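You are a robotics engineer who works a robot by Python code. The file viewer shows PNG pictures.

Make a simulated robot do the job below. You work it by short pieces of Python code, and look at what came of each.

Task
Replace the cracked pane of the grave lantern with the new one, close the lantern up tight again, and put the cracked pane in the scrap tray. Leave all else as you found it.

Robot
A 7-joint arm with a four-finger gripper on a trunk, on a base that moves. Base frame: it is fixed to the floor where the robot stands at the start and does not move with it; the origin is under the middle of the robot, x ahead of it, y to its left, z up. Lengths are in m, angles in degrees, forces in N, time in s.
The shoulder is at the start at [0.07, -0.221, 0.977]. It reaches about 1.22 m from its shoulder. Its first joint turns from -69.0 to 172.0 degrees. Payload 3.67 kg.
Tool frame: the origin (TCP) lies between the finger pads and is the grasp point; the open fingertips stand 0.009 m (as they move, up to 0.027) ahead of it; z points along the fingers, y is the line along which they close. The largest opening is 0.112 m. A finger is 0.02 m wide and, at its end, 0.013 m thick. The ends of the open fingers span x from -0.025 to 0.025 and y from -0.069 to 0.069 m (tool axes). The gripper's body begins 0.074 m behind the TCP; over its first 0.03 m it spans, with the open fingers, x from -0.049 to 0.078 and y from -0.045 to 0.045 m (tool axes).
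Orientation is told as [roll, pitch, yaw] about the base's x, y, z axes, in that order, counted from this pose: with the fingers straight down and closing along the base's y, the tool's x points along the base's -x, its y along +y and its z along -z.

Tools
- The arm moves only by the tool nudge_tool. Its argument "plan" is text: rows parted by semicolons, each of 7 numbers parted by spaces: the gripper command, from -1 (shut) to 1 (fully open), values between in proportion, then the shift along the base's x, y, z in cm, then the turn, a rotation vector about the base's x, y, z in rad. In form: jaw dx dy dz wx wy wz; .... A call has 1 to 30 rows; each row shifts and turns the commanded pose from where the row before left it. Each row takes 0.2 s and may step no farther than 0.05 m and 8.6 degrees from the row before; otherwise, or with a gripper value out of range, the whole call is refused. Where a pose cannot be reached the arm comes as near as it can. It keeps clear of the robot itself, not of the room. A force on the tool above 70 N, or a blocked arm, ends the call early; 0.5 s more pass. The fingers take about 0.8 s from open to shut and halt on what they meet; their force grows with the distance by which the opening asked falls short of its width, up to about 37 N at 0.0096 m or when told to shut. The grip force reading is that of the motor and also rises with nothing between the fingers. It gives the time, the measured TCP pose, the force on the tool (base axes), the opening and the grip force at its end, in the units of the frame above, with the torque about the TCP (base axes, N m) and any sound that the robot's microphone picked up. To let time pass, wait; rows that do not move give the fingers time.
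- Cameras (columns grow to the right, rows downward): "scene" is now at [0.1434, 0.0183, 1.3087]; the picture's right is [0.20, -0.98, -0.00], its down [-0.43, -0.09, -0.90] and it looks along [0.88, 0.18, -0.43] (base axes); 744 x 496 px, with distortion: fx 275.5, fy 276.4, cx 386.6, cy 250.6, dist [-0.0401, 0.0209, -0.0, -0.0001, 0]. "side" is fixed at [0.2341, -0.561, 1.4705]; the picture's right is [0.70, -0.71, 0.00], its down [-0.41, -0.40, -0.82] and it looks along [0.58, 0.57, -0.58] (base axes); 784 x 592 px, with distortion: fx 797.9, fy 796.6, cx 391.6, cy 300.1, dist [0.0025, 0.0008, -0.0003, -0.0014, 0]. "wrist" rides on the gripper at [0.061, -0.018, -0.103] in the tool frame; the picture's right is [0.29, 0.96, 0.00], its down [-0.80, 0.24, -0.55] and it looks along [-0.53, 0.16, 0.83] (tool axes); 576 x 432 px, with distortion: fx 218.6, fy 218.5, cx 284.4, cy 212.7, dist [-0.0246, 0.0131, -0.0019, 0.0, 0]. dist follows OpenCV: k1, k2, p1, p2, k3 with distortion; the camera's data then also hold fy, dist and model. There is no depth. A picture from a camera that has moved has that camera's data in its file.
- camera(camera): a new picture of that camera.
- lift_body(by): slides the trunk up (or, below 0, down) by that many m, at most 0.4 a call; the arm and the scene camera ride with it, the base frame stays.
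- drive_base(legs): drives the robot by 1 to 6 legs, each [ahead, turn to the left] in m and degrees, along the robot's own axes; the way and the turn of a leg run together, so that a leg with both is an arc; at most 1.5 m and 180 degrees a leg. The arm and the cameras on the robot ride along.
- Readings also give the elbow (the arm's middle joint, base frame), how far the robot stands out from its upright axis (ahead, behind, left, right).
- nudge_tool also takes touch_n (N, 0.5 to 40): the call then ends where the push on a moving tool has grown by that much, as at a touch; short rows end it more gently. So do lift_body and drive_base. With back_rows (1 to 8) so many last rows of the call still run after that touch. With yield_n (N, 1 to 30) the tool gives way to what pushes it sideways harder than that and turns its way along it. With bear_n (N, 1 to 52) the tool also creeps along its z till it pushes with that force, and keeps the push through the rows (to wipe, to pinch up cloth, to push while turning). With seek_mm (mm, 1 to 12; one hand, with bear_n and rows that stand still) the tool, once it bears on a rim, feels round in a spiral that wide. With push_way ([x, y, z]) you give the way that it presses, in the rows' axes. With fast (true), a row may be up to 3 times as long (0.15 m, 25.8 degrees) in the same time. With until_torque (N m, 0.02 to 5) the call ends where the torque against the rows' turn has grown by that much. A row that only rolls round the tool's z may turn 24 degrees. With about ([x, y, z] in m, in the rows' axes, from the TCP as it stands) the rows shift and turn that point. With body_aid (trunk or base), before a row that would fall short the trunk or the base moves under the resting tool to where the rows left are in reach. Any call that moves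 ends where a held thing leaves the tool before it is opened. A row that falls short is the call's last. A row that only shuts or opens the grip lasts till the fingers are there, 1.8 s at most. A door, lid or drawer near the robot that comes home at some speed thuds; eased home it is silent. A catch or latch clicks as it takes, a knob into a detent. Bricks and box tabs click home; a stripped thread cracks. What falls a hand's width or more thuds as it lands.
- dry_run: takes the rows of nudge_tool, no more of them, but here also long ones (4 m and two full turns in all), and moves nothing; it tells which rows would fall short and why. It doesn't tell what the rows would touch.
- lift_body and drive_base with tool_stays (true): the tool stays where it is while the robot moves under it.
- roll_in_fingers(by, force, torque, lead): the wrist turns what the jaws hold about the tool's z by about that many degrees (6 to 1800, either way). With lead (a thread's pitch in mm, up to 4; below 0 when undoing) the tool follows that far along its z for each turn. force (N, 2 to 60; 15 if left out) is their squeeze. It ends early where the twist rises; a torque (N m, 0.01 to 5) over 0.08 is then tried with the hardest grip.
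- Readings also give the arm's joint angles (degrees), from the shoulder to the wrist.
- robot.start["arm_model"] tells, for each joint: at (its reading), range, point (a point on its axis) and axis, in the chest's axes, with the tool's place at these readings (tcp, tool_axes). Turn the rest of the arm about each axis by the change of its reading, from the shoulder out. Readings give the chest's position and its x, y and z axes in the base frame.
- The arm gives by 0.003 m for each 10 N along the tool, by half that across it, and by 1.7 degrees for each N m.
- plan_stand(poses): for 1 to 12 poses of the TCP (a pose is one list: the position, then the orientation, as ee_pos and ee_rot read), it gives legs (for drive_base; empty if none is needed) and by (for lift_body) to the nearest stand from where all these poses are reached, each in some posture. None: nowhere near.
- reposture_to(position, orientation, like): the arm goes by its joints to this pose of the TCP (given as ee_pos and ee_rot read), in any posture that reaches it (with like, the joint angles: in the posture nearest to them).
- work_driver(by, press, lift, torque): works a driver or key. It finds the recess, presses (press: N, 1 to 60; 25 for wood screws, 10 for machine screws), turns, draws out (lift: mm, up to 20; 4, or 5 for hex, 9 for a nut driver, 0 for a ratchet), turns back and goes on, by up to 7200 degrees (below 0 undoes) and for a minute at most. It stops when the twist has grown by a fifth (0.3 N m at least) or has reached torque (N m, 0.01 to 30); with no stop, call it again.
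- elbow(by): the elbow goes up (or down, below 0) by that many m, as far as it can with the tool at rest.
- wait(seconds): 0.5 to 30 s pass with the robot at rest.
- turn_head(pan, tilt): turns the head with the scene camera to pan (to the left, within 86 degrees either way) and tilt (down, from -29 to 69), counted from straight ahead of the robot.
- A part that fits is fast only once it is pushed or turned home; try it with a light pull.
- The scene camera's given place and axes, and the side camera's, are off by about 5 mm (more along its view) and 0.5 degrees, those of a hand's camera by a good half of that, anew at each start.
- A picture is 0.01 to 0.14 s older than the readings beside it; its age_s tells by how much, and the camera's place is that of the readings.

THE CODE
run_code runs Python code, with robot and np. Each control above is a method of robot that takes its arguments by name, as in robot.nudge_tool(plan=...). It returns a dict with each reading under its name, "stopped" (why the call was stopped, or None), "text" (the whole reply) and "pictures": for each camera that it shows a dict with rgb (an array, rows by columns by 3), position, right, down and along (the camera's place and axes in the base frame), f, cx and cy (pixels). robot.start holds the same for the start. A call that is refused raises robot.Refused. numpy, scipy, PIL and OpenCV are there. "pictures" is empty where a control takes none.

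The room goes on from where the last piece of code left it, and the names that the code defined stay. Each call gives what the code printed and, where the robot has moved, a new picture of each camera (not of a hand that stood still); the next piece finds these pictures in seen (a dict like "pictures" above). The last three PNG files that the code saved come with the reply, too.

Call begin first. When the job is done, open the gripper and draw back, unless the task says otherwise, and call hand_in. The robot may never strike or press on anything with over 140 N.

Request:
begin()

```text
The code runs in /workdir/runs/start0.
t: 0.0
ee_pos: [0.6181, -0.3978, 1.0759]
ee_rot: [0.0, 0.0, -0.1]
ft_force: [0.0, -0.3, 0.5]
wrist_torque: [0.04, -0.01, 0.0]
opening: 0.112
finger_force: 0.0
joint angles: [169.6, 1.7, -18.8, 106.5, 2.0, -63.1, -19.7]
elbow: [0.1952, -0.2498, 1.4812]
trunk travel left (down, up): [-0.425, 0.415]
robot x, y, heading: [-0.0002, 0.004, -0.1]
stands out: [0.679, 0.28, 0.3, 0.476]
chest position: [-0.0005, -0.0001, 0.9769]
chest axes: [[1.0, 0.0, -0.0001], [0.0, 1.0, 0.0004], [0.0001, -0.0004, 1.0]]
head pan, tilt: [11.4, 25.8]
at 0 s; pictures: scene, wrist, side
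```

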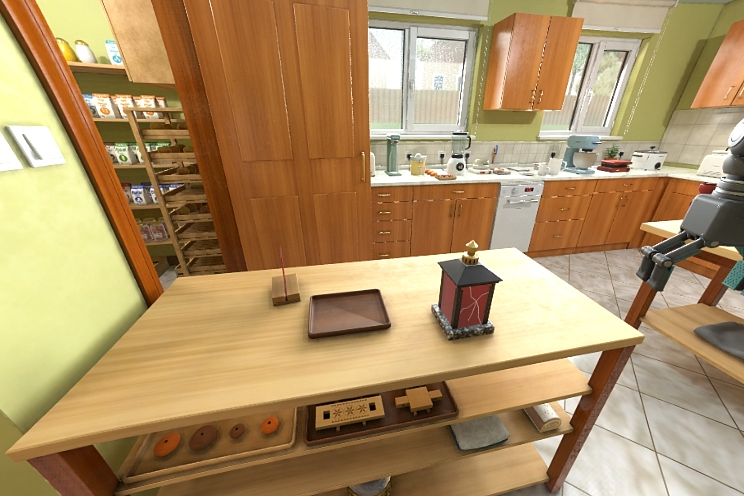

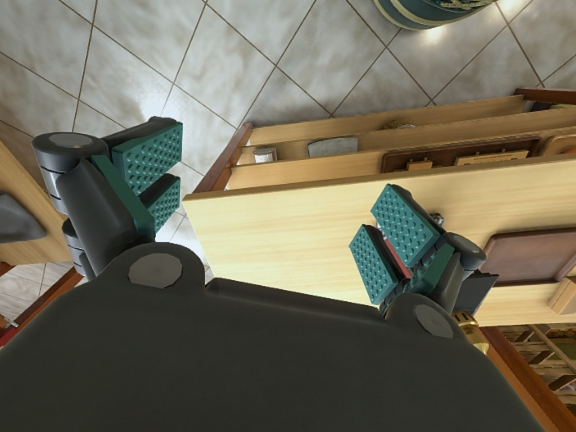

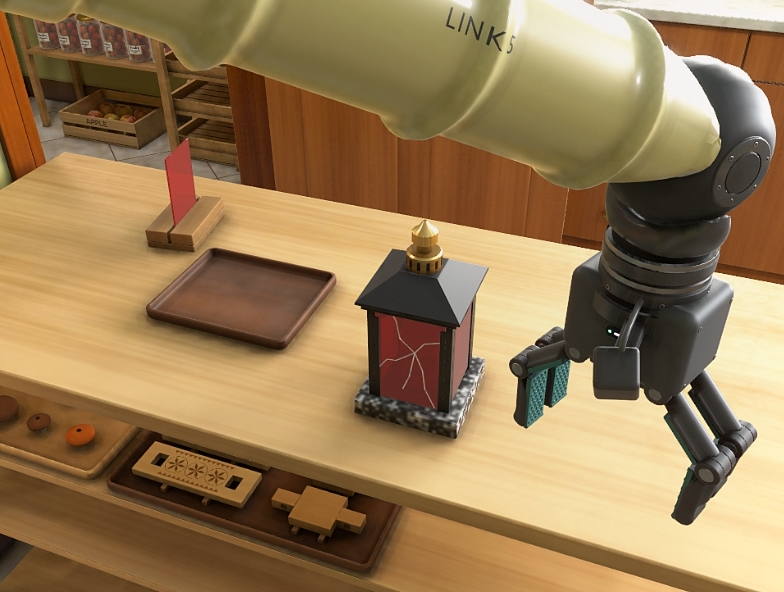

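```python
from PIL import Image
import cv2
print(robot.start.keys())
for k,v in robot.start['pictures'].items():
    print(k, {a:b for a,b in v.items() if a!='rgb'})
print(robot.start['arm_model'])
def crop(p,box,s,name):
    im=Image.fromarray(p['rgb']).crop(box)
    im=im.resize((int(im.width*s),int(im.height*s)),Image.LANCZOS); im.save(name)
P=robot.start['pictures']
crop(P['side'],(330,200,510,450),4,'a.png')
crop(P['scene'],(410,225,520,350),8,'b.png')
crop(P['side'],(120,120,360,360),4,'c.png')
```

```text
dict_keys(['stopped', 'text', 't', 'ee_pos', 'ee_rot', 'ft_force', 'wrist_torque', 'opening', 'finger_force', 'joint angles', 'elbow', 'trunk travel left (down, up)', 'robot x, y, heading', 'stands out', 'chest position', 'chest axes', 'head pan, tilt', 'pictures', 'arm_model'])
scene {'position': array([0.1434, 0.0183, 1.3087]), 'right': array([ 1.976e-01, -9.803e-01, -4.000e-04]), 'down': array([-0.4263, -0.0856, -0.9005]), 'along': array([ 0.8827,  0.1781, -0.4348]), 'f': 275.5, 'cx': 386.6, 'cy': 250.6, 'fy': 276.4, 'dist': array([-0.0401,  0.0209, -0.    , -0.0001,  0.    ]), 'model': 'radial', 'age_s': 0.045}
wrist {'position': array([ 0.5566, -0.4167,  1.1798]), 'right': array([-2.880e-01,  9.576e-01, -5.000e-04]), 'down': array([0.7976, 0.2402, 0.5533]), 'along': array([ 0.53  ,  0.1589, -0.833 ]), 'f': 218.6, 'cx': 284.4, 'cy': 212.7, 'fy': 218.5, 'dist': array([-0.0246,  0.0131, -0.0019,  0.    ,  0.    ]), 'model': 'radial', 'age_s': 0.042}
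side {'position': array([ 0.2341, -0.561 ,  1.4705]), 'right': array([ 0.6992, -0.7149,  0.    ]), 'down': array([-0.4132, -0.4041, -0.816 ]), 'along': array([ 0.5834,  0.5705, -0.578 ]), 'f': 797.9, 'cx': 391.6, 'cy': 300.1, 'fy': 796.6, 'dist': array([ 0.0025,  0.0008, -0.0003, -0.0014,  0.    ]), 'model': 'radial', 'age_s': 0.108}
{'at': [169.59, 1.68, -18.82, 106.49, 1.99, -63.12, -19.71], 'range': [[-66.0, 170.0], [-23.0, 147.0], [-147.0, 147.0], [2.0, 144.0], [-164.0, 164.0], [-115.0, 115.0], [-172.0, 172.0]], 'point': [[0.0699, -0.1358, 0.0001], [0.0699, -0.2211, 0.0002], [0.098, -0.2257, 0.1535], [0.1977, -0.248, 0.5048], [0.3427, -0.2986, 0.468], [0.6168, -0.3968, 0.3205], [0.6168, -0.3968, 0.2655]], 'axis': [[0.0, -1.0, 0.0004], [0.9836, -0.0001, -0.1806], [0.1805, -0.029, 0.9831], [0.3222, 0.9461, -0.0313], [0.8398, -0.301, -0.4518], [-0.3372, -0.9414, 0.0003], [0.0002, -0.0003, -1.0]], 'slides': [False, False, False, False, False, False, False], 'tcp': [0.6168, -0.3969, 0.099], 'tool_axes': [[-1.0, 0.0, -0.0002], [0.0, 1.0, -0.0003], [0.0002, -0.0003, -1.0]]}
at 0 s; pictures: a.png, b.png, c.png
```

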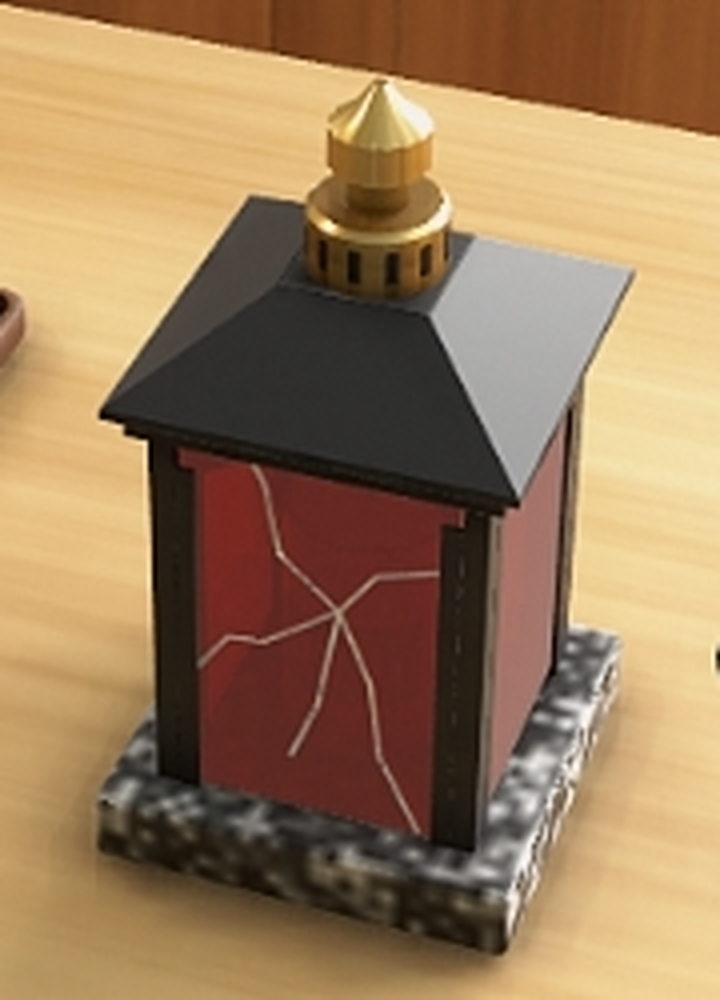

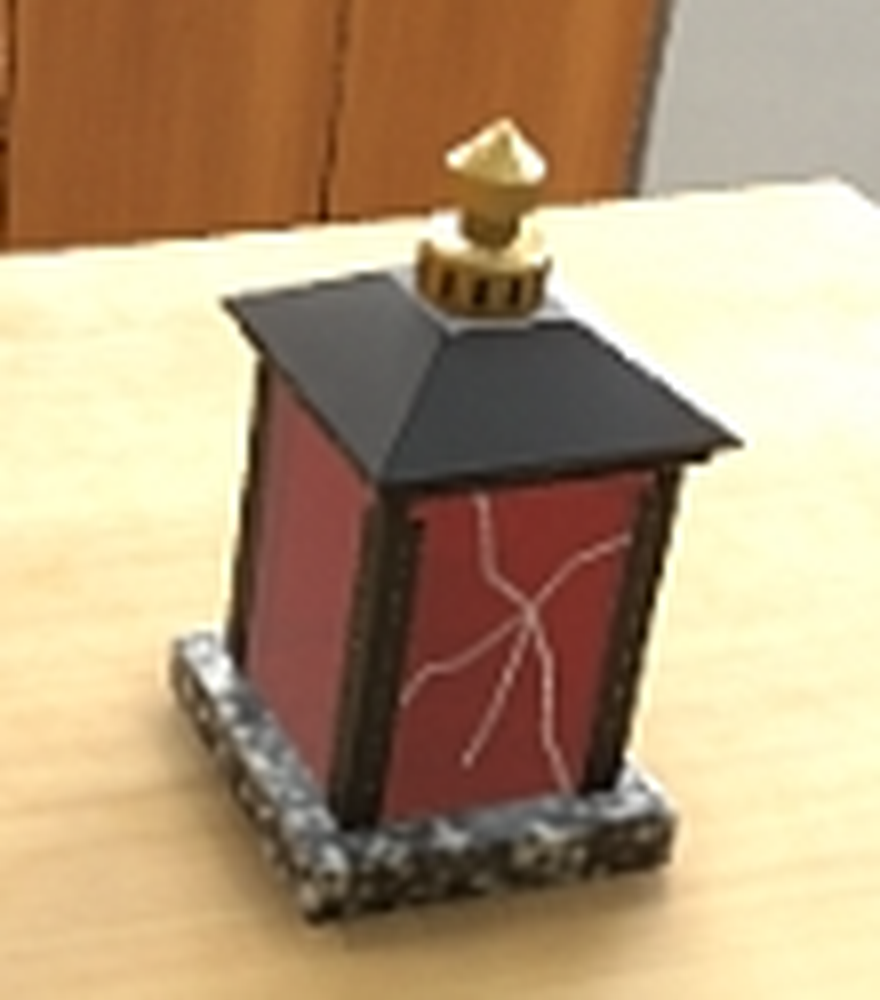

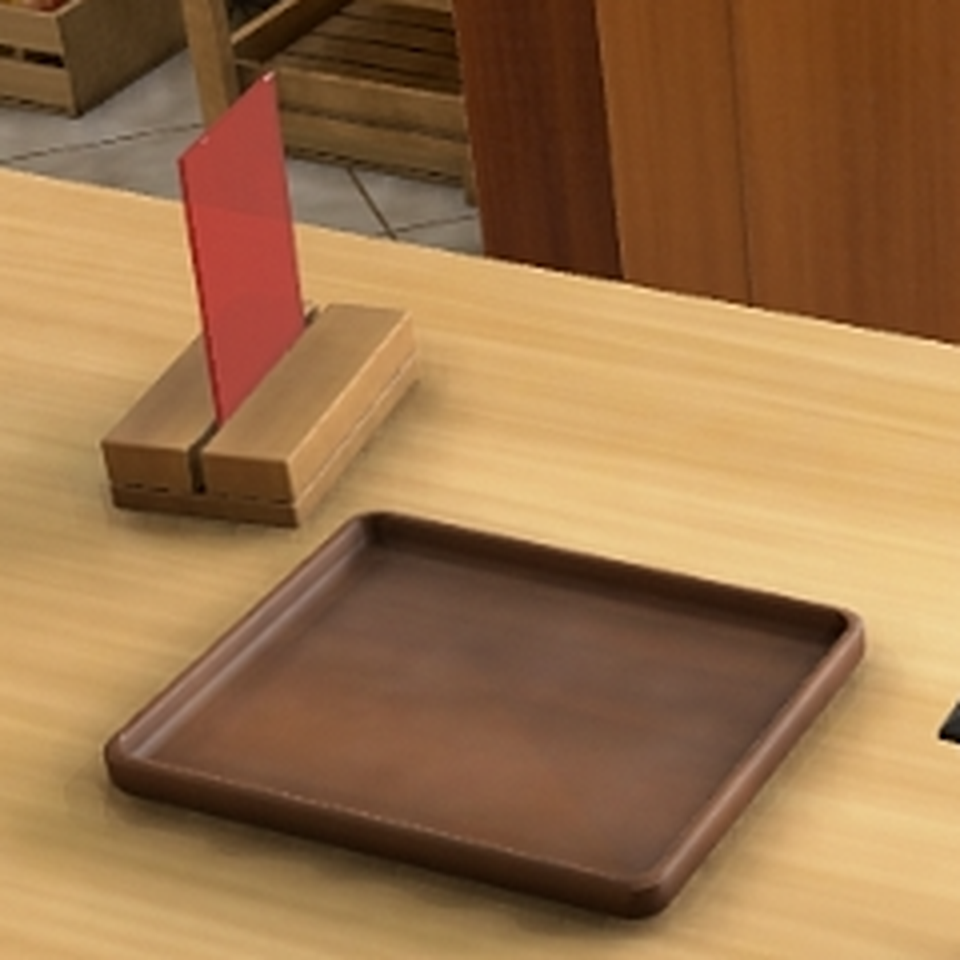

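```python
from scipy.spatial.transform import Rotation as Rot
def KD(p):
    return np.array([[p['f'],0,p['cx']],[0,p.get('fy',p['f']),p['cy']],[0,0,1.]]), np.array(p.get('dist',np.zeros(5)),float)
def Rc(p):
    R=np.array([p['right'],p['down'],p['along']]).T
    u,s,vt=np.linalg.svd(R); return u@vt
def ray(p,uv):
    K,D=KD(p)
    n=cv2.undistortPointsIter(np.array([[uv]],float),K,D,None,None,(3,50,1e-9))[0,0]
    d=Rc(p)@np.array([n[0],n[1],1]); return np.array(p['position'],float),d/np.linalg.norm(d)
def proj(p,X):
    K,D=KD(p); X=np.atleast_2d(np.array(X,float))
    Xc=(X-p['position'])@Rc(p)
    return cv2.projectPoints(Xc,np.zeros(3),np.zeros(3),K,D)[0][:,0]
def tri(*obs):
    A=np.zeros((3,3));b=np.zeros(3);rs=[]
    for p,uv in obs:
        o,d=ray(p,uv);M=np.eye(3)-np.outer(d,d);A+=M;b+=M@o;rs.append((o,M))
    X=np.linalg.solve(A,b)
    return X.round(4),[round(float(np.linalg.norm(M@(X-o))),4) for o,M in rs]
def onz(p,uv,z):
    o,d=ray(p,uv); return (o+d*(z-o[2])/d[2]).round(4)
S=lambda x,y:(330+x/4-.5,200+y/4-.5)
C=lambda x,y:(410+x/8-.5,225+y/8-.5)
for n,a,b in [('tip',(381,78),(503,118)),('roofFL',(100,415),(378,482)),('roofFR',(519,503),(744,443)),('roofBL',(251,197),(221,300)),('crack',(339,613),(531,617)),('baseFL bottom',(99,852),(308,920)),('baseFR bottom',(505,955),(672,866)),('baseFR top',(510,902),(676,815))]:
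    print(n,tri((P['side'],S(*a)),(P['scene'],C(*b))))
crop(P['scene'],(255,235,405,350),7,'a.png')
```

```text
tip (array([ 0.7922, -0.0646,  1.0442]), [0.0037, 0.0037])
roofFL (array([ 0.7137, -0.0343,  0.9584]), [0.0034, 0.0034])
roofFR (array([ 0.7607, -0.1445,  0.9586]), [0.0053, 0.0053])
roofBL (array([0.8241, 0.0155, 0.9572]), [0.0046, 0.0046])
crack (array([ 0.7513, -0.0893,  0.8943]), [0.0062, 0.0062])
baseFL bottom (array([ 0.7103, -0.03  ,  0.7928]), [0.0045, 0.0045])
baseFR bottom (array([ 0.7593, -0.1499,  0.7951]), [0.0065, 0.0065])
baseFR top (array([ 0.7621, -0.1484,  0.8141]), [0.0061, 0.0061])
at 0 s; pictures: a.png
```

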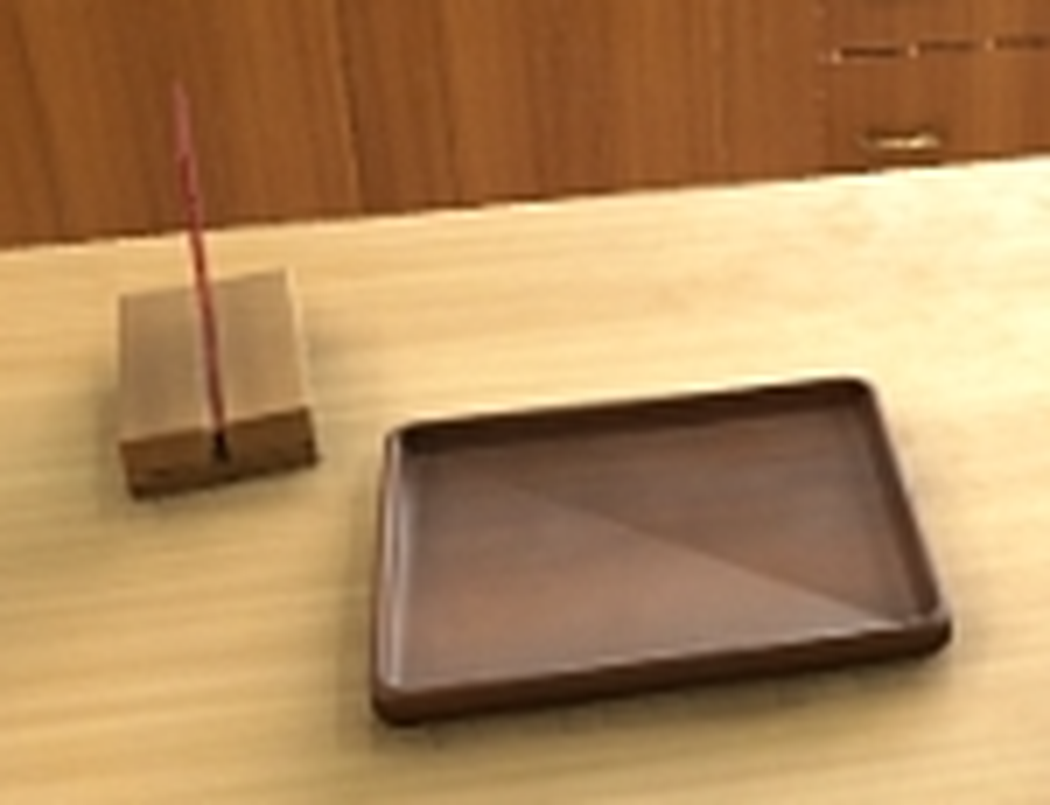

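```python
S2=lambda x,y:(120+x/4-.5,120+y/4-.5)
C2=lambda x,y:(255+x/7-.5,235+y/7-.5)
for n,a,b in [('holder FL top',(102,444),(122,442)),('holder FR top',(289,462),(308,408)),('holder BR top',(411,311),(286,271)),('holder FR bot',(297,526),(317,463)),('pane top near',(180,160),(183,150)),('pane top far',(272,72),(178,83)),('tray FL',(108,750),(378,688)),('tray FR',(660,890),(948,620)),('tray BR',(860,615),(866,379)),('tray BL',(368,513),(390,430))]:
    print(n,tri((P['side'],S2(*a)),(P['scene'],C2(*b))))
print(robot.plan_stand(poses=[[0.79,-0.065,1.2,0,0,23],[0.79,-0.065,0.95,0,0,23],[0.79,-0.065,1.2,0,0,-67],[0.75,0.45,0.92,0,0,23],[0.75,0.45,1.1,0,0,23],[0.7,0.25,0.85,0,0,23]])['text'])
```

```text
holder FL top (array([0.7511, 0.4985, 0.8187]), [0.002, 0.002])
holder FR top (array([0.7952, 0.4333, 0.8173]), [0.0032, 0.0032])
holder BR top (array([0.9042, 0.5021, 0.8177]), [0.0035, 0.0035])
holder FR bot (array([0.7933, 0.4322, 0.7887]), [0.0032, 0.0032])
pane top near (array([0.7926, 0.4702, 0.9408]), [0.0001, 0.0001])
pane top far (array([0.8648, 0.5168, 0.9373]), [0.0021, 0.0021])
tray FL (array([0.6465, 0.3292, 0.8054]), [0.0027, 0.0027])
tray FR (array([0.7325, 0.1286, 0.8024]), [0.0043, 0.0043])
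tray BR (array([0.8861, 0.1973, 0.8076]), [0.0054, 0.0054])
tray BL (array([0.8081, 0.4017, 0.8012]), [0.0034, 0.0034])
legs: [[0.0, 45.0], [0.2121, 0.0], [0.0, -45.0]]
by: 0.1
at 0 s; pictures: scene, wrist, side
```

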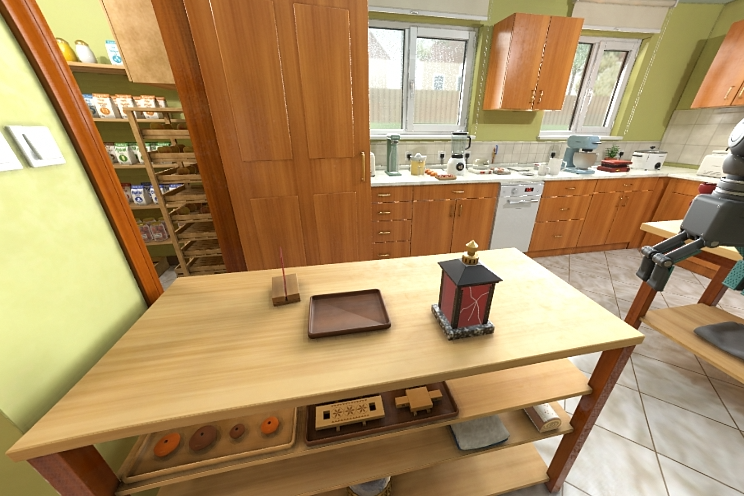

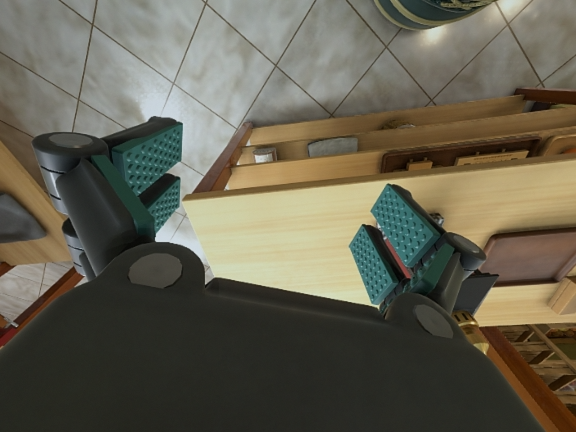

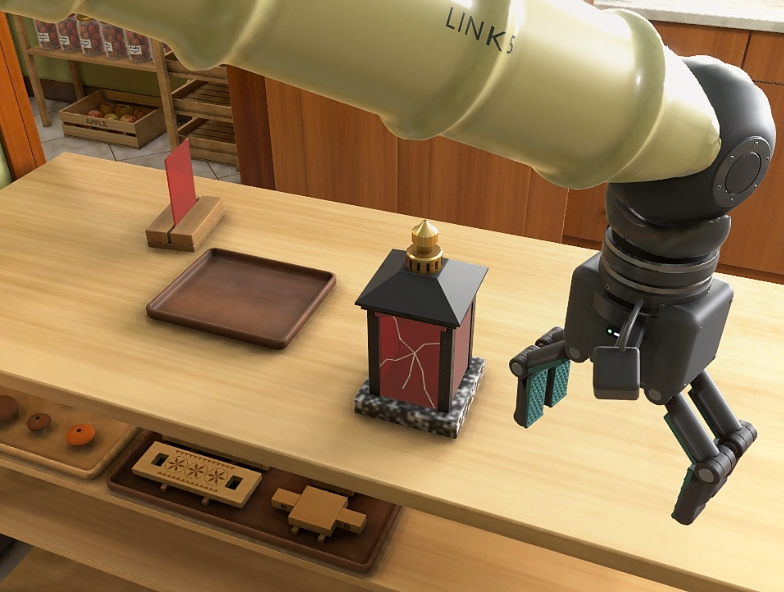

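```python
for uv in [(8,452),(644,336),(515,248),(178,278)]:
    print(onz(P['scene'],uv,0.793))
def ps(poses):
    print(robot.plan_stand(poses=poses)['text'].replace('\n',' | '))
ps([[0.79,-0.065,1.2,0,0,23],[0.79,-0.065,0.95,0,0,23],[0.79,-0.065,1.2,0,0,-67],[0.75,-0.085,1.15,0,0,113]])
ps([[0.83,0.49,0.92,0,0,33],[0.83,0.49,1.1,0,0,33]])
ps([[0.83,0.49,0.92,0,0,33],[0.83,0.49,1.1,0,0,33],[0.79,-0.065,1.2,0,0,23],[0.79,-0.065,0.95,0,0,23],[0.75,-0.085,1.15,0,0,113],[0.75,-0.085,1.15,0,0,-67]])
```

```text
[0.2927 0.7062 0.793 ]
[ 0.8153 -0.5433  0.793 ]
[ 1.328  -0.3223  0.793 ]
[0.8185 0.9255 0.793 ]
legs: [[0.075, 0.0]] | by: 0.0
legs: [[0.0, 33.7], [0.2704, 0.0], [0.0, -33.7]] | by: 0.1
legs: [[0.0, 33.7], [0.2704, 0.0], [0.0, -33.7]] | by: 0.1
at 0 s; pictures: scene, wrist, side
```

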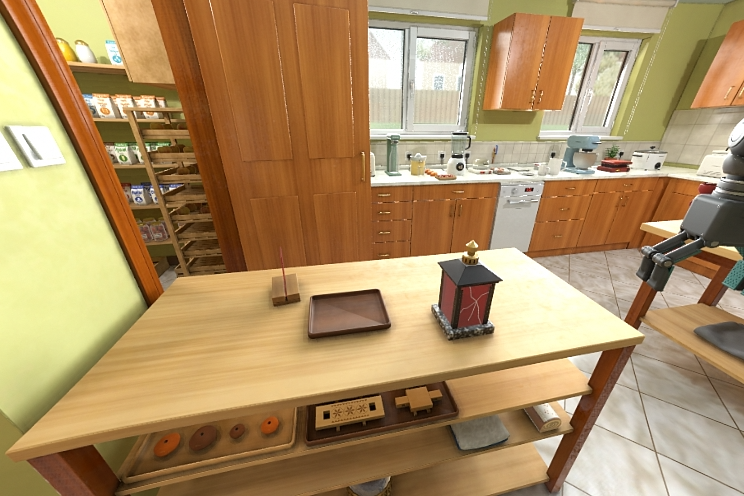

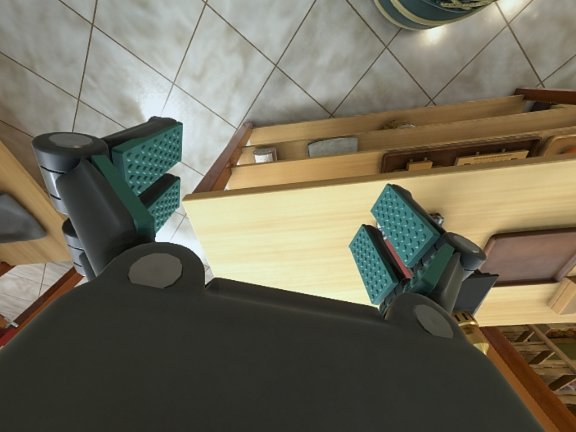

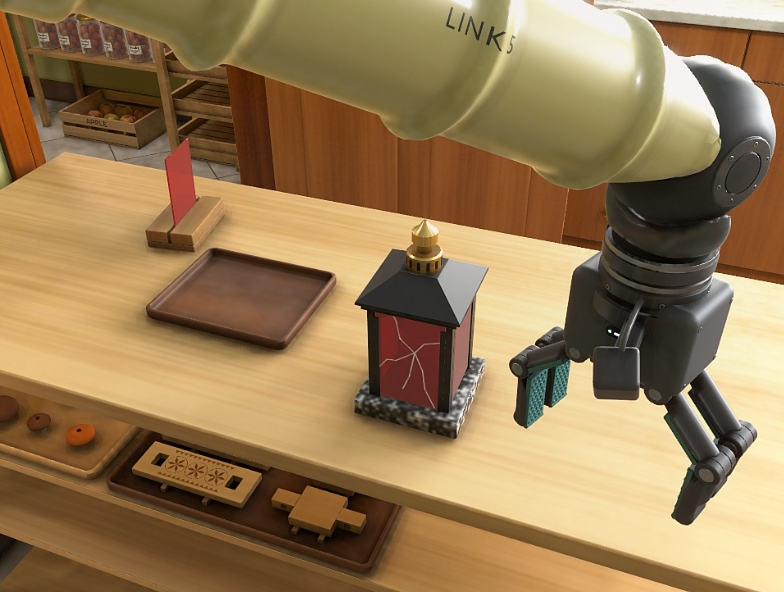

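```python
r=robot.lift_body(by=0.2); print(r['text'])
r=robot.drive_base(legs=[[0,50],[0.17,0],[0,-27.3]]); print(r['text'])
r=robot.turn_head(pan=-10,tilt=42); print(r['text'])
```

```text
t: 3.0
ee_pos: [0.6161, -0.3977, 1.2743]
ee_rot: [0.0, 0.0, -0.1]
ft_force: [-0.1, -0.5, -0.7]
wrist_torque: [0.0, 0.03, 0.02]
opening: 0.112
finger_force: 0.0
joint angles: [169.7, 1.7, -18.8, 106.4, 2.0, -63.3, -19.7]
elbow: [0.1964, -0.2475, 1.6814]
trunk travel left (down, up): [-0.625, 0.215]
robot x, y, heading: [-0.0002, 0.004, -0.1]
stands out: [0.679, 0.28, 0.3, 0.476]
chest position: [-0.0, -0.0014, 1.1752]
chest axes: [[1.0, 0.0, -0.0001], [0.0, 1.0, 0.0005], [0.0001, -0.0005, 1.0]]
head pan, tilt: [11.4, 25.8]
t: 8.2
ee_pos: [0.8297, -0.0079, 1.2758]
ee_rot: [0.0, 0.0, 22.0]
ft_force: [0.7, 0.2, -1.5]
wrist_torque: [0.02, -0.02, 0.01]
opening: 0.112
finger_force: 0.0
joint angles: [169.7, 1.7, -18.8, 106.4, 2.0, -63.3, -19.7]
elbow: [0.3854, -0.0293, 1.6842]
trunk travel left (down, up): [-0.624, 0.216]
robot x, y, heading: [0.1094, 0.1301, 22.0]
stands out: [0.679, 0.28, 0.3, 0.475]
chest position: [0.1091, 0.1283, 1.1752]
chest axes: [[0.9273, 0.3743, -0.0004], [-0.3743, 0.9273, -0.0002], [0.0003, 0.0003, 1.0]]
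head pan, tilt: [11.4, 25.8]
t: 9.4
ee_pos: [0.8299, -0.008, 1.2758]
ee_rot: [0.0, 0.0, 22.0]
ft_force: [0.8, 0.1, -0.7]
wrist_torque: [0.04, 0.03, -0.01]
opening: 0.112
finger_force: 0.1
joint angles: [169.7, 1.7, -18.8, 106.4, 1.9, -63.3, -19.7]
elbow: [0.3854, -0.0293, 1.6842]
trunk travel left (down, up): [-0.624, 0.216]
robot x, y, heading: [0.1094, 0.1301, 22.1]
stands out: [0.679, 0.28, 0.3, 0.476]
chest position: [0.1092, 0.1283, 1.1755]
chest axes: [[0.9268, 0.3755, -0.0002], [-0.3755, 0.9268, 0.0003], [0.0003, -0.0003, 1.0]]
head pan, tilt: [-10.0, 41.9]
at 9 s; pictures: scene, wrist, side
```

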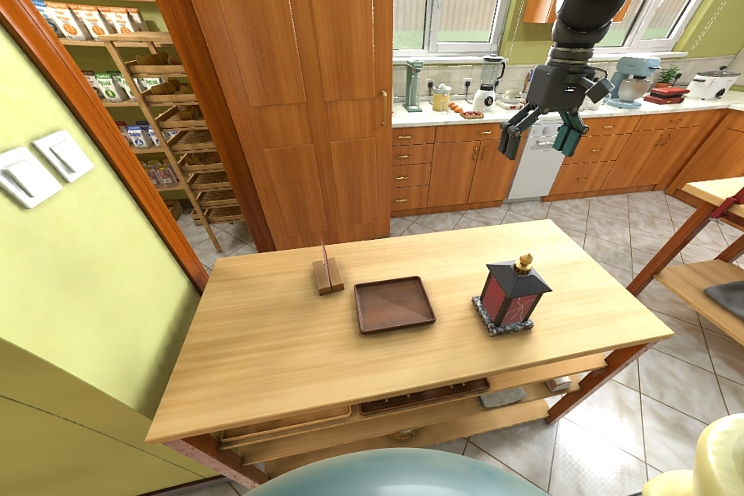

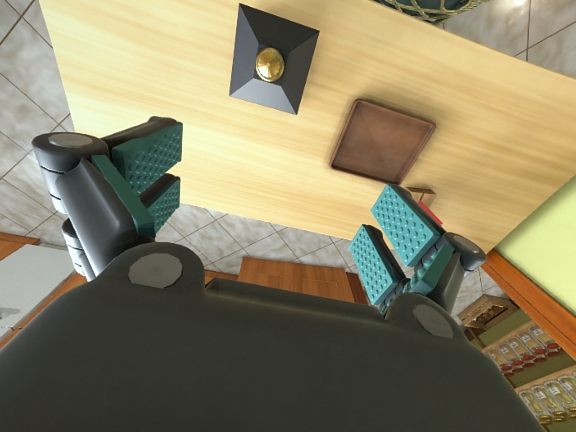

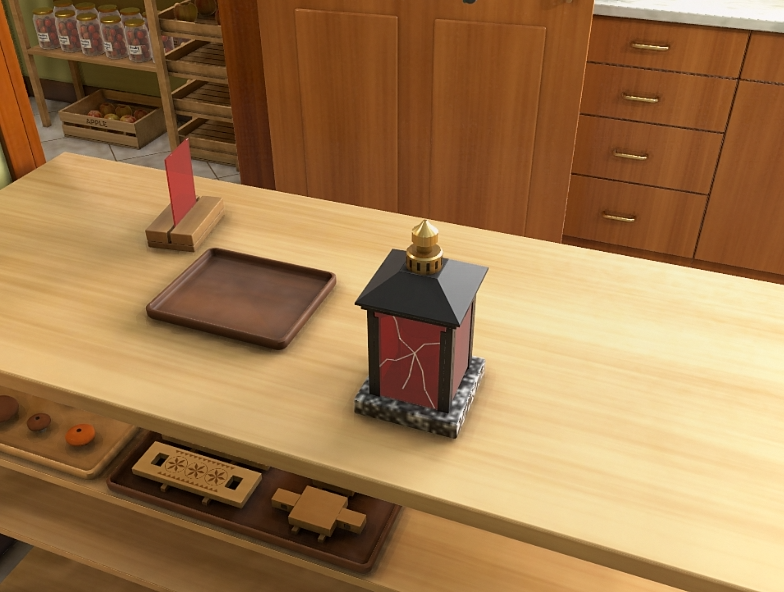

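```python
R0=np.diag([-1.,1,-1])
def RM(e): return Rot.from_euler('xyz',e,degrees=True).as_matrix()@R0
def EU(R): return Rot.from_matrix(R@R0.T).as_euler('xyz',degrees=True)
st={'r':r,'jaw':1.0}
def brief(r):
    print('t',r['t'],'pos',r['ee_pos'],'rot',r['ee_rot'],'F',r['ft_force'],'T',r['wrist_torque'],'open',r['opening'],'ff',r['finger_force'],'stop',r['stopped'])
    known=('t:','ee_pos','ee_rot','ft_force','wrist_torque','opening','finger_force','joint angles','elbow','trunk travel','robot x','stands out','chest','head pan')
    for l in r['text'].split('\n'):
        if not l.startswith(known): print('   >',l)
def rows_to(pos=None,rot=None,jaw=None,step=0.03,astep=6.,n=None,frm=None):
    r=st['r']
    p0=np.array(r['ee_pos']);Ra=RM(r['ee_rot'])
    if frm is not None: p0,Ra=np.array(frm[0]),RM(frm[1])
    d=np.zeros(3) if pos is None else np.array(pos)-p0
    w=np.zeros(3) if rot is None else Rot.from_matrix(RM(rot)@Ra.T).as_rotvec()
    if n is None: n=int(max(1,np.ceil(np.linalg.norm(d)/step),np.ceil(np.degrees(np.linalg.norm(w))/astep)))
    j=st['jaw'] if jaw is None else jaw
    return [[j,*(d*100/n),*(w/n)]]*n
def fmt(rows): return '; '.join(' '.join('%.5f'%x for x in row) for row in rows)
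def run(rows,quiet=False,**kw):
    for i in range(0,len(rows),30):
        r=robot.nudge_tool(plan=fmt(rows[i:i+30]),**kw); st['r']=r; st['jaw']=rows[min(i+29,len(rows)-1)][0]
        if r['stopped']: break
    if not quiet or r['stopped']: brief(r)
    return r
def go(pos=None,rot=None,jaw=None,step=0.03,astep=6.,n=None,quiet=False,**kw):
    return run(rows_to(pos,rot,jaw,step,astep,n),quiet,**kw)
def rel(d,jaw=None,n=1,w=(0,0,0),quiet=False,**kw):
    j=st['jaw'] if jaw is None else jaw
    return run([[j,*(np.array(d)*100/n),*(np.array(w)/n)]]*n,quiet,**kw)
def jawv(op): return op/0.112*2-1
def cam(c):
    p=robot.camera(camera=c)['pictures'][c]; p['ee']=(st['r']['ee_pos'],st['r']['ee_rot']); return p
def wait(s=0.5):
    r=robot.wait(seconds=s); st['r']=r; brief(r); return r
W={}
W[0]=cam('wrist')
go([0.79,-0.065,1.16],[0,0,23])
print(st['r']['joint angles'])
W[1]=cam('wrist')
crop(W[1],(144,0,432,216),4,'a.png')
```

```text
t 11.0 pos [0.7878, -0.0657, 1.1609] rot [0.1, 0.0, 23.1] F [0.1, 0.3, 0.7] T [-0.01, -0.01, 0.0] open 0.112 ff 0.0 stop None
   > joints allow a turn about the tool's z of: [90.0, -150.0]
[168.4, 5.4, -23.1, 119.1, -0.2, -48.2, -24.6]
at 11 s; pictures: scene, wrist, side, a.png
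```

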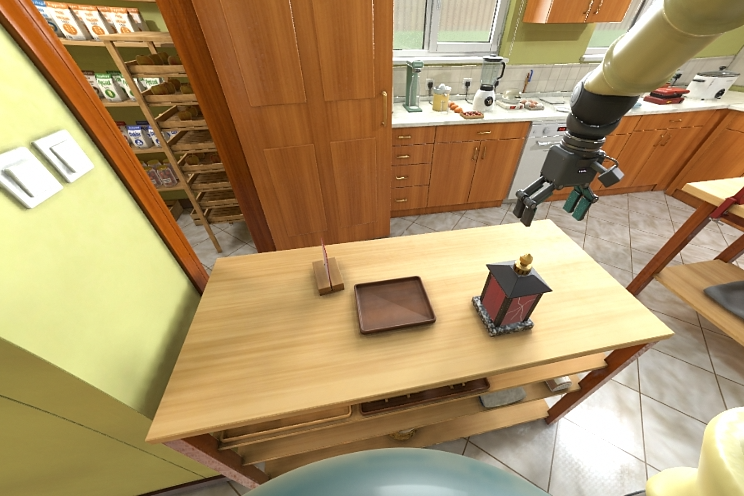

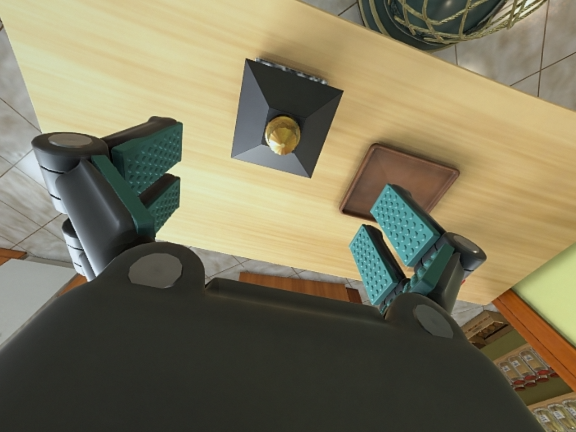

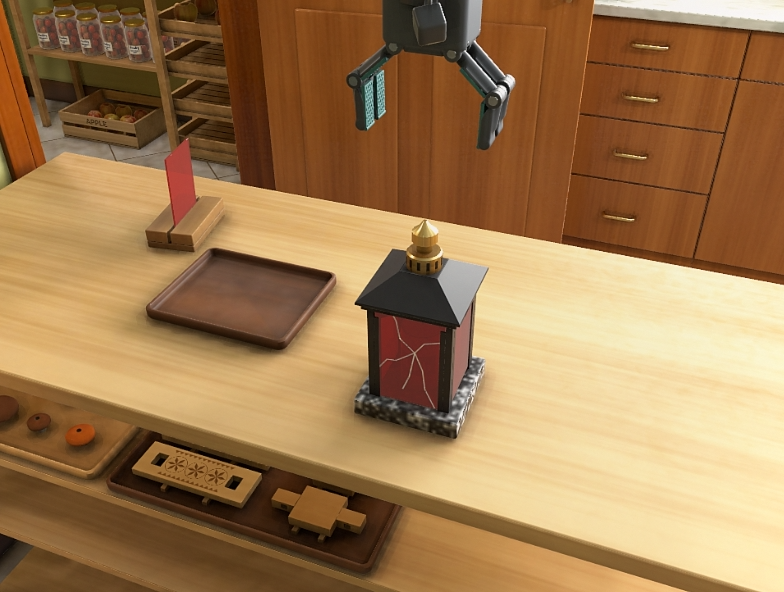

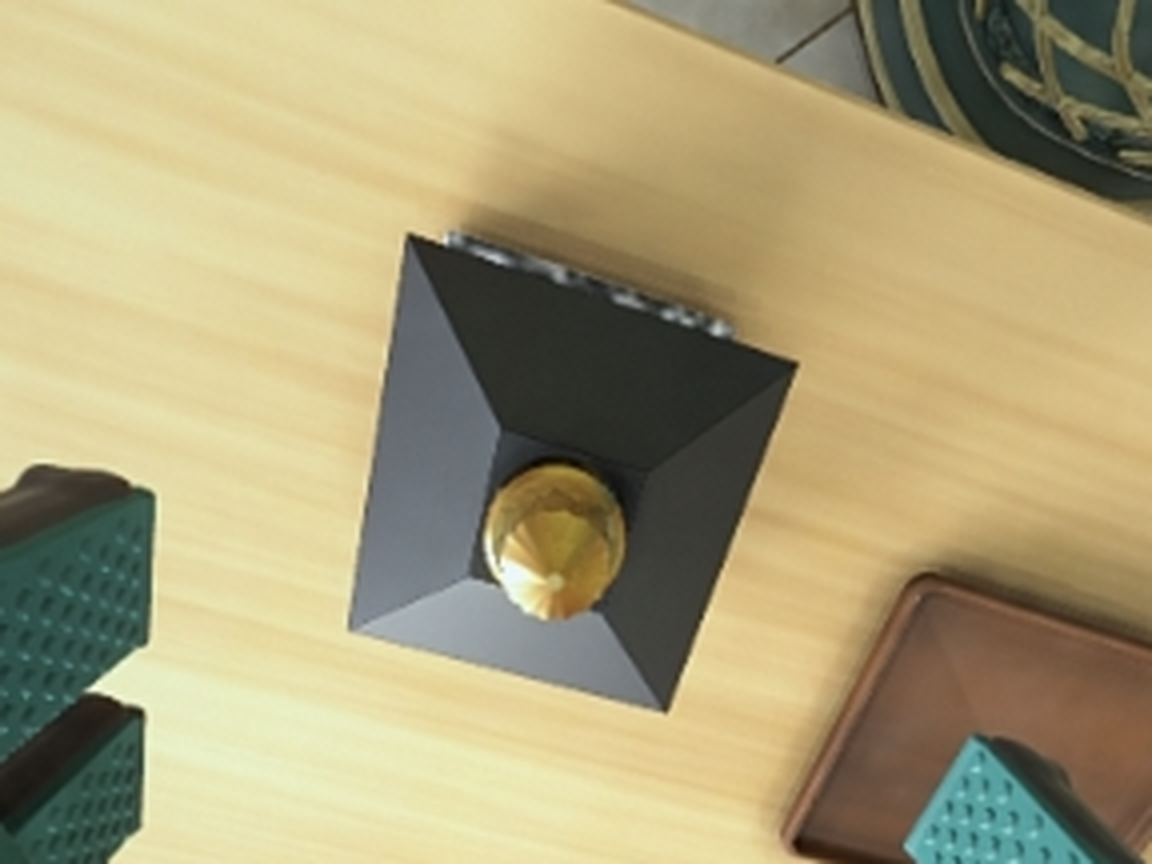

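```python
def settle(): 
    return run([[st['jaw'],0,0,0,0,0,0]]*2,quiet=True)
for i,(p,e) in enumerate([([0.79,-0.065,1.10],[0,0,23]),([0.79,-0.065,1.10],[0,0,-60]),([0.79,-0.065,1.10],[0,0,113]),([0.79,-0.065,1.10],[0,0,165])]):
    if i==2: go(None,[0,0,23],quiet=True)
    go(p,e,quiet=True); settle(); brief(st['r']); print(st['r']['joint angles'])
    W[2+i]=cam('wrist')
def sheet(ps,box,s,name,cols=2):
    ims=[Image.fromarray(p['rgb']).crop(box) for p in ps]
    w,h=int(ims[0].width*s),int(ims[0].height*s)
    out=Image.new('RGB',(w*cols,h*((len(ims)+cols-1)//cols)))
    for i,im in enumerate(ims): out.paste(im.resize((w,h),Image.LANCZOS),((i%cols)*w,(i//cols)*h))
    out.save(name)
sheet([W[i] for i in (2,3,4,5)],(170,40,410,280),3,'a.png')
```

```text
t 13.0 pos [0.7932, -0.0644, 1.0979] rot [0.1, 0.1, 23.1] F [0.5, -0.3, 0.8] T [0.0, 0.03, -0.01] open 0.112 ff 0.0 stop None
   > mean force: [0.05, -0.21, -0.25]
   > joints allow a turn about the tool's z of: [100.0, -170.0]
[163.6, 7.3, -22.5, 121.3, -0.2, -41.0, -24.4]
t 16.7 pos [0.7887, -0.0654, 1.1013] rot [-0.2, -0.2, -60.2] F [0.1, 0.3, 0.5] T [-0.01, 0.05, -0.02] open 0.112 ff 0.1 stop None
   > mean force: [0.41, -0.11, 0.1]
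   > joints allow a turn about the tool's z of: [20.0, -260.0]
[154.7, -10.3, -35.6, 121.7, 31.0, -46.8, 29.9]
t 24.1 pos [0.7882, -0.0662, 1.0999] rot [-0.2, -0.4, 113.2] F [-0.3, 0.2, -0.5] T [-0.02, 0.0, -0.03] open 0.112 ff 0.1 stop None
   > mean force: [0.08, 0.32, 0.64]
   > joints allow a turn about the tool's z of: [170.0, -80.0]
[169.6, 23.1, -13.4, 121.8, -27.4, -45.2, -89.4]
t 26.9 pos [0.7906, -0.0646, 1.0998] rot [0.3, 0.1, 165.0] F [-0.1, 0.7, -0.1] T [0.0, 0.0, 0.0] open 0.112 ff 0.0 stop None
   > mean force: [-0.18, -0.09, 0.21]
   > joints allow a turn about the tool's z of: [180.0, -30.0]
[169.5, 24.4, -12.2, 121.5, -30.2, -46.2, -138.7]
at 27 s; pictures: scene, wrist, side, a.png
```

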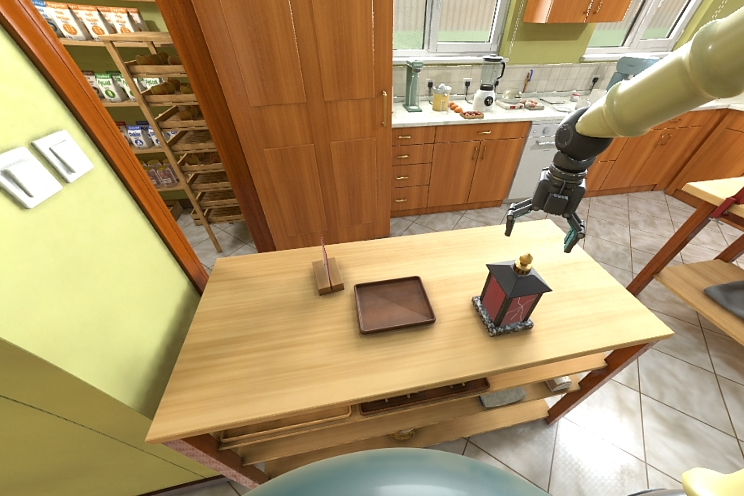

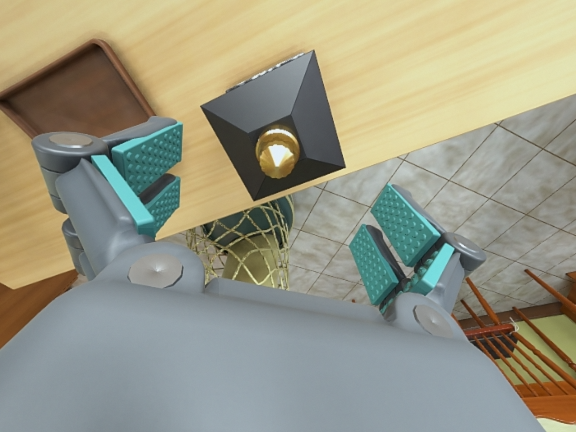

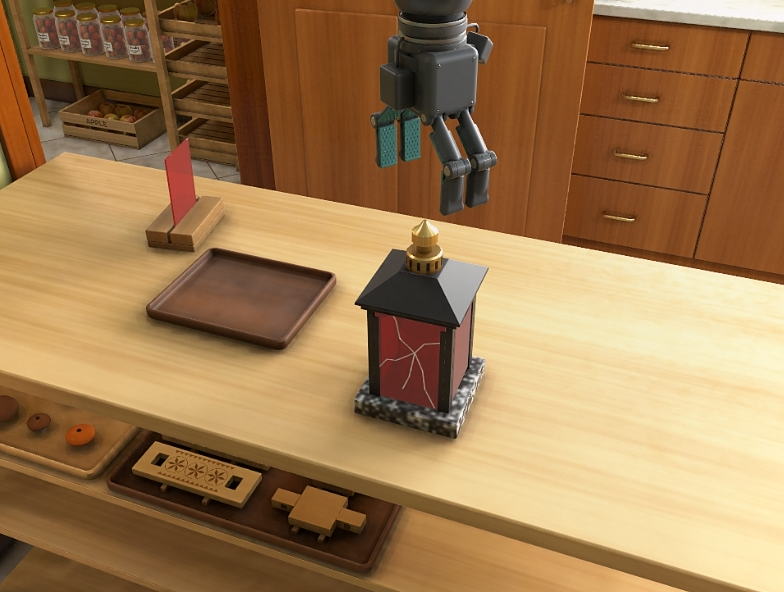

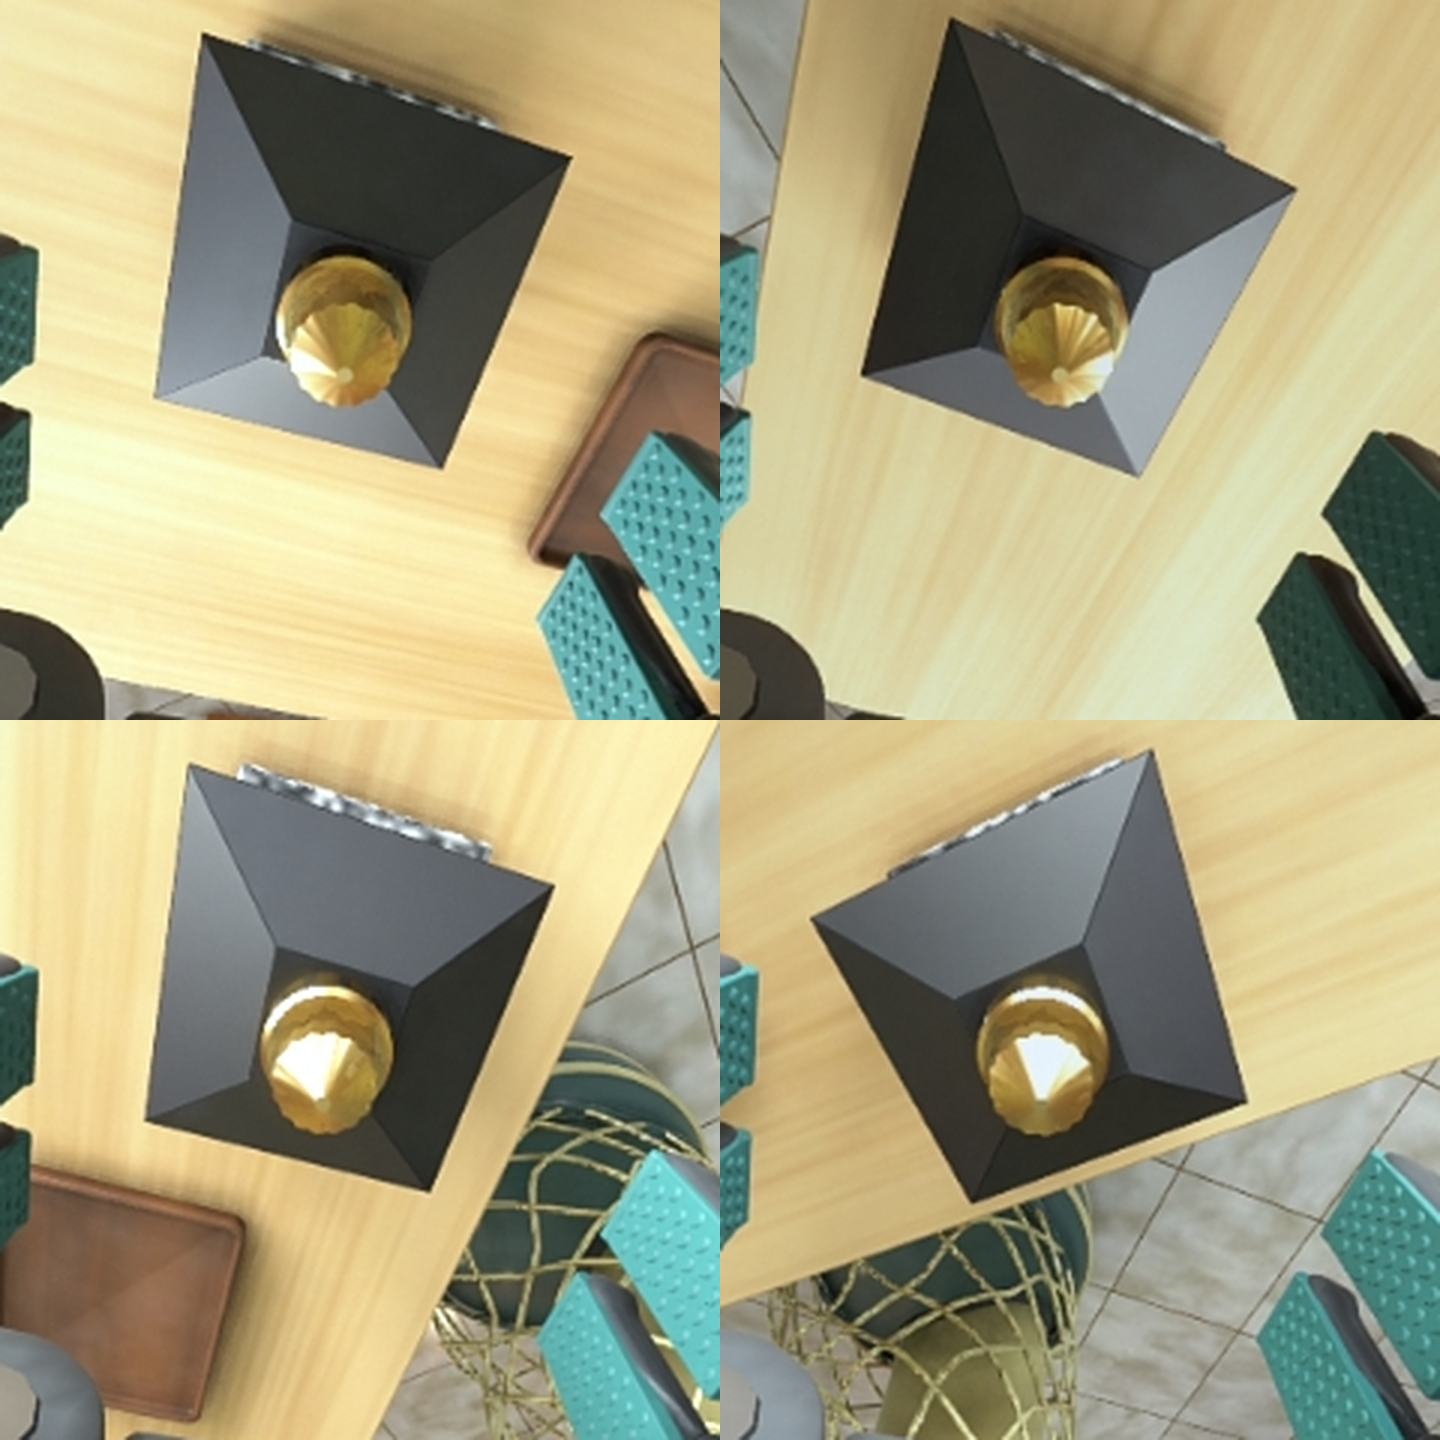

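```python
from scipy.optimize import least_squares
def Q(x,y): return (170+(x%720)/3-.5,40+(y%720)/3-.5)
Q1=lambda x,y:(144+x/4-.5,y/4-.5)
obs={2:dict(FR=Q(202,33),FL=Q(573,157),BL=Q(443,469),BR=Q(153,398),tip=Q(344,374)),
3:dict(FL=Q(951,17),BL=Q(1297,188),BR=Q(1139,478),FR=Q(862,375),tip=Q(1060,375)),
4:dict(BR=Q(188,763),FR=Q(555,885),FL=Q(431,1192),BL=Q(145,1120),tip=Q(323,1105)),
5:dict(BR=Q(1153,749),BL=Q(810,918),FR=Q(1248,1102),FL=Q(973,1203),tip=Q(1042,1105)),
1:dict(FR=Q1(408,232),FL=Q1(799,364),BL=Q1(667,713),BR=Q1(348,629),tip=Q1(555,582)),
0:dict(FR=(239.5,3),FL=(319.5,30.5),BL=(297,114),BR=(229.5,95.5))}
def corr(p,x):
    R=Rc(p); q=dict(p); Rn=R@Rot.from_rotvec(x[3:6]).as_matrix()
    q['position']=np.array(p['position'])+R@x[:3]; q['right'],q['down'],q['along']=Rn.T
    return q
def lpts(y):
    cx,cy,z,yaw,h,zt=y; n=np.array([np.cos(yaw),np.sin(yaw),0]);t=np.array([-n[1],n[0],0]);c=np.array([cx,cy,z])
    return dict(FR=c-h*n-h*t,FL=c-h*n+h*t,BL=c+h*n+h*t,BR=c+h*n-h*t,tip=np.array([cx,cy,zt]))
def res(x):
    L=lpts(x[6:]);out=[]
    for i,o in obs.items():
        q=corr(W[i],x[:6])
        for k,uv in o.items(): out+=list((proj(q,L[k])[0]-uv)*(0.4 if i==0 else 1))
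    out+=list(x[:3]/0.003*0.4)+list(x[3:6]/0.005*0.4)
    return np.array(out)
s=least_squares(res,np.r_[np.zeros(6),0.792,-0.065,0.958,0.41,0.06,1.044],x_scale=0.01)
print(s.x.round(4),np.degrees(s.x[9]),np.round(s.fun,1))
print(np.sqrt(np.diag(np.linalg.inv(s.jac.T@s.jac))).round(4)*0.4)
XW=s.x[:6].copy(); LP=s.x[6:].copy()
for i in W:
    p=W[i];R=RM(p['ee'][1]);print(i,(R.T@(p['position']-np.array(p['ee'][0]))).round(4),(R.T@p['along']).round(4))
```

```text
[ 3.2000e-03  5.0000e-04 -6.0000e-04 -3.7000e-03  1.2000e-03 -4.0000e-04
  7.8980e-01 -6.3900e-02  9.6230e-01  4.2200e-01  6.0200e-02  1.0454e+00] 24.17650171792278 [ 0.   0.6 -1.   0.5 -0.5  0.2  0.6  0.  -0.3  0.7 -0.3 -0.7 -0.2 -0.5
  0.  -0.9 -0.5 -0.5 -0.1 -0.9  0.2 -0.6  0.4 -0.2 -0.1 -0.   0.1  0.1
  0.2 -0.6  0.5 -0.2  0.4  0.2  0.6  0.4  0.1  0.6  0.2  0.5  0.1  0.8
 -0.2  0.4  0.   0.2  0.2  0.4 -0.   0.4 -0.2 -0.7  0.2 -0.4 -0.   0.1
 -0.2 -0.2  0.4  0.1 -0.1 -0.3  0.1 -0. ]
[4.80e-04 1.84e-03 2.52e-03 2.48e-03 2.92e-03 3.80e-03 8.00e-05 8.00e-05
 3.64e-03 4.68e-03 5.20e-04 3.40e-03]
0 [ 0.061  -0.0198 -0.1038] [-0.5322  0.16    0.8313]
1 [ 0.0606 -0.02   -0.1039] [-0.5306  0.1607  0.8322]
2 [ 0.0619 -0.0194 -0.105 ] [-0.5311  0.1604  0.832 ]
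3 [ 0.0598 -0.018  -0.1034] [-0.5306  0.1589  0.8326]
4 [ 0.0615 -0.0189 -0.1036] [-0.5315  0.1596  0.8319]
5 [ 0.0618 -0.0174 -0.103 ] [-0.5295  0.1605  0.8329]
at 27 s; pictures: none, as the robot has not moved
```

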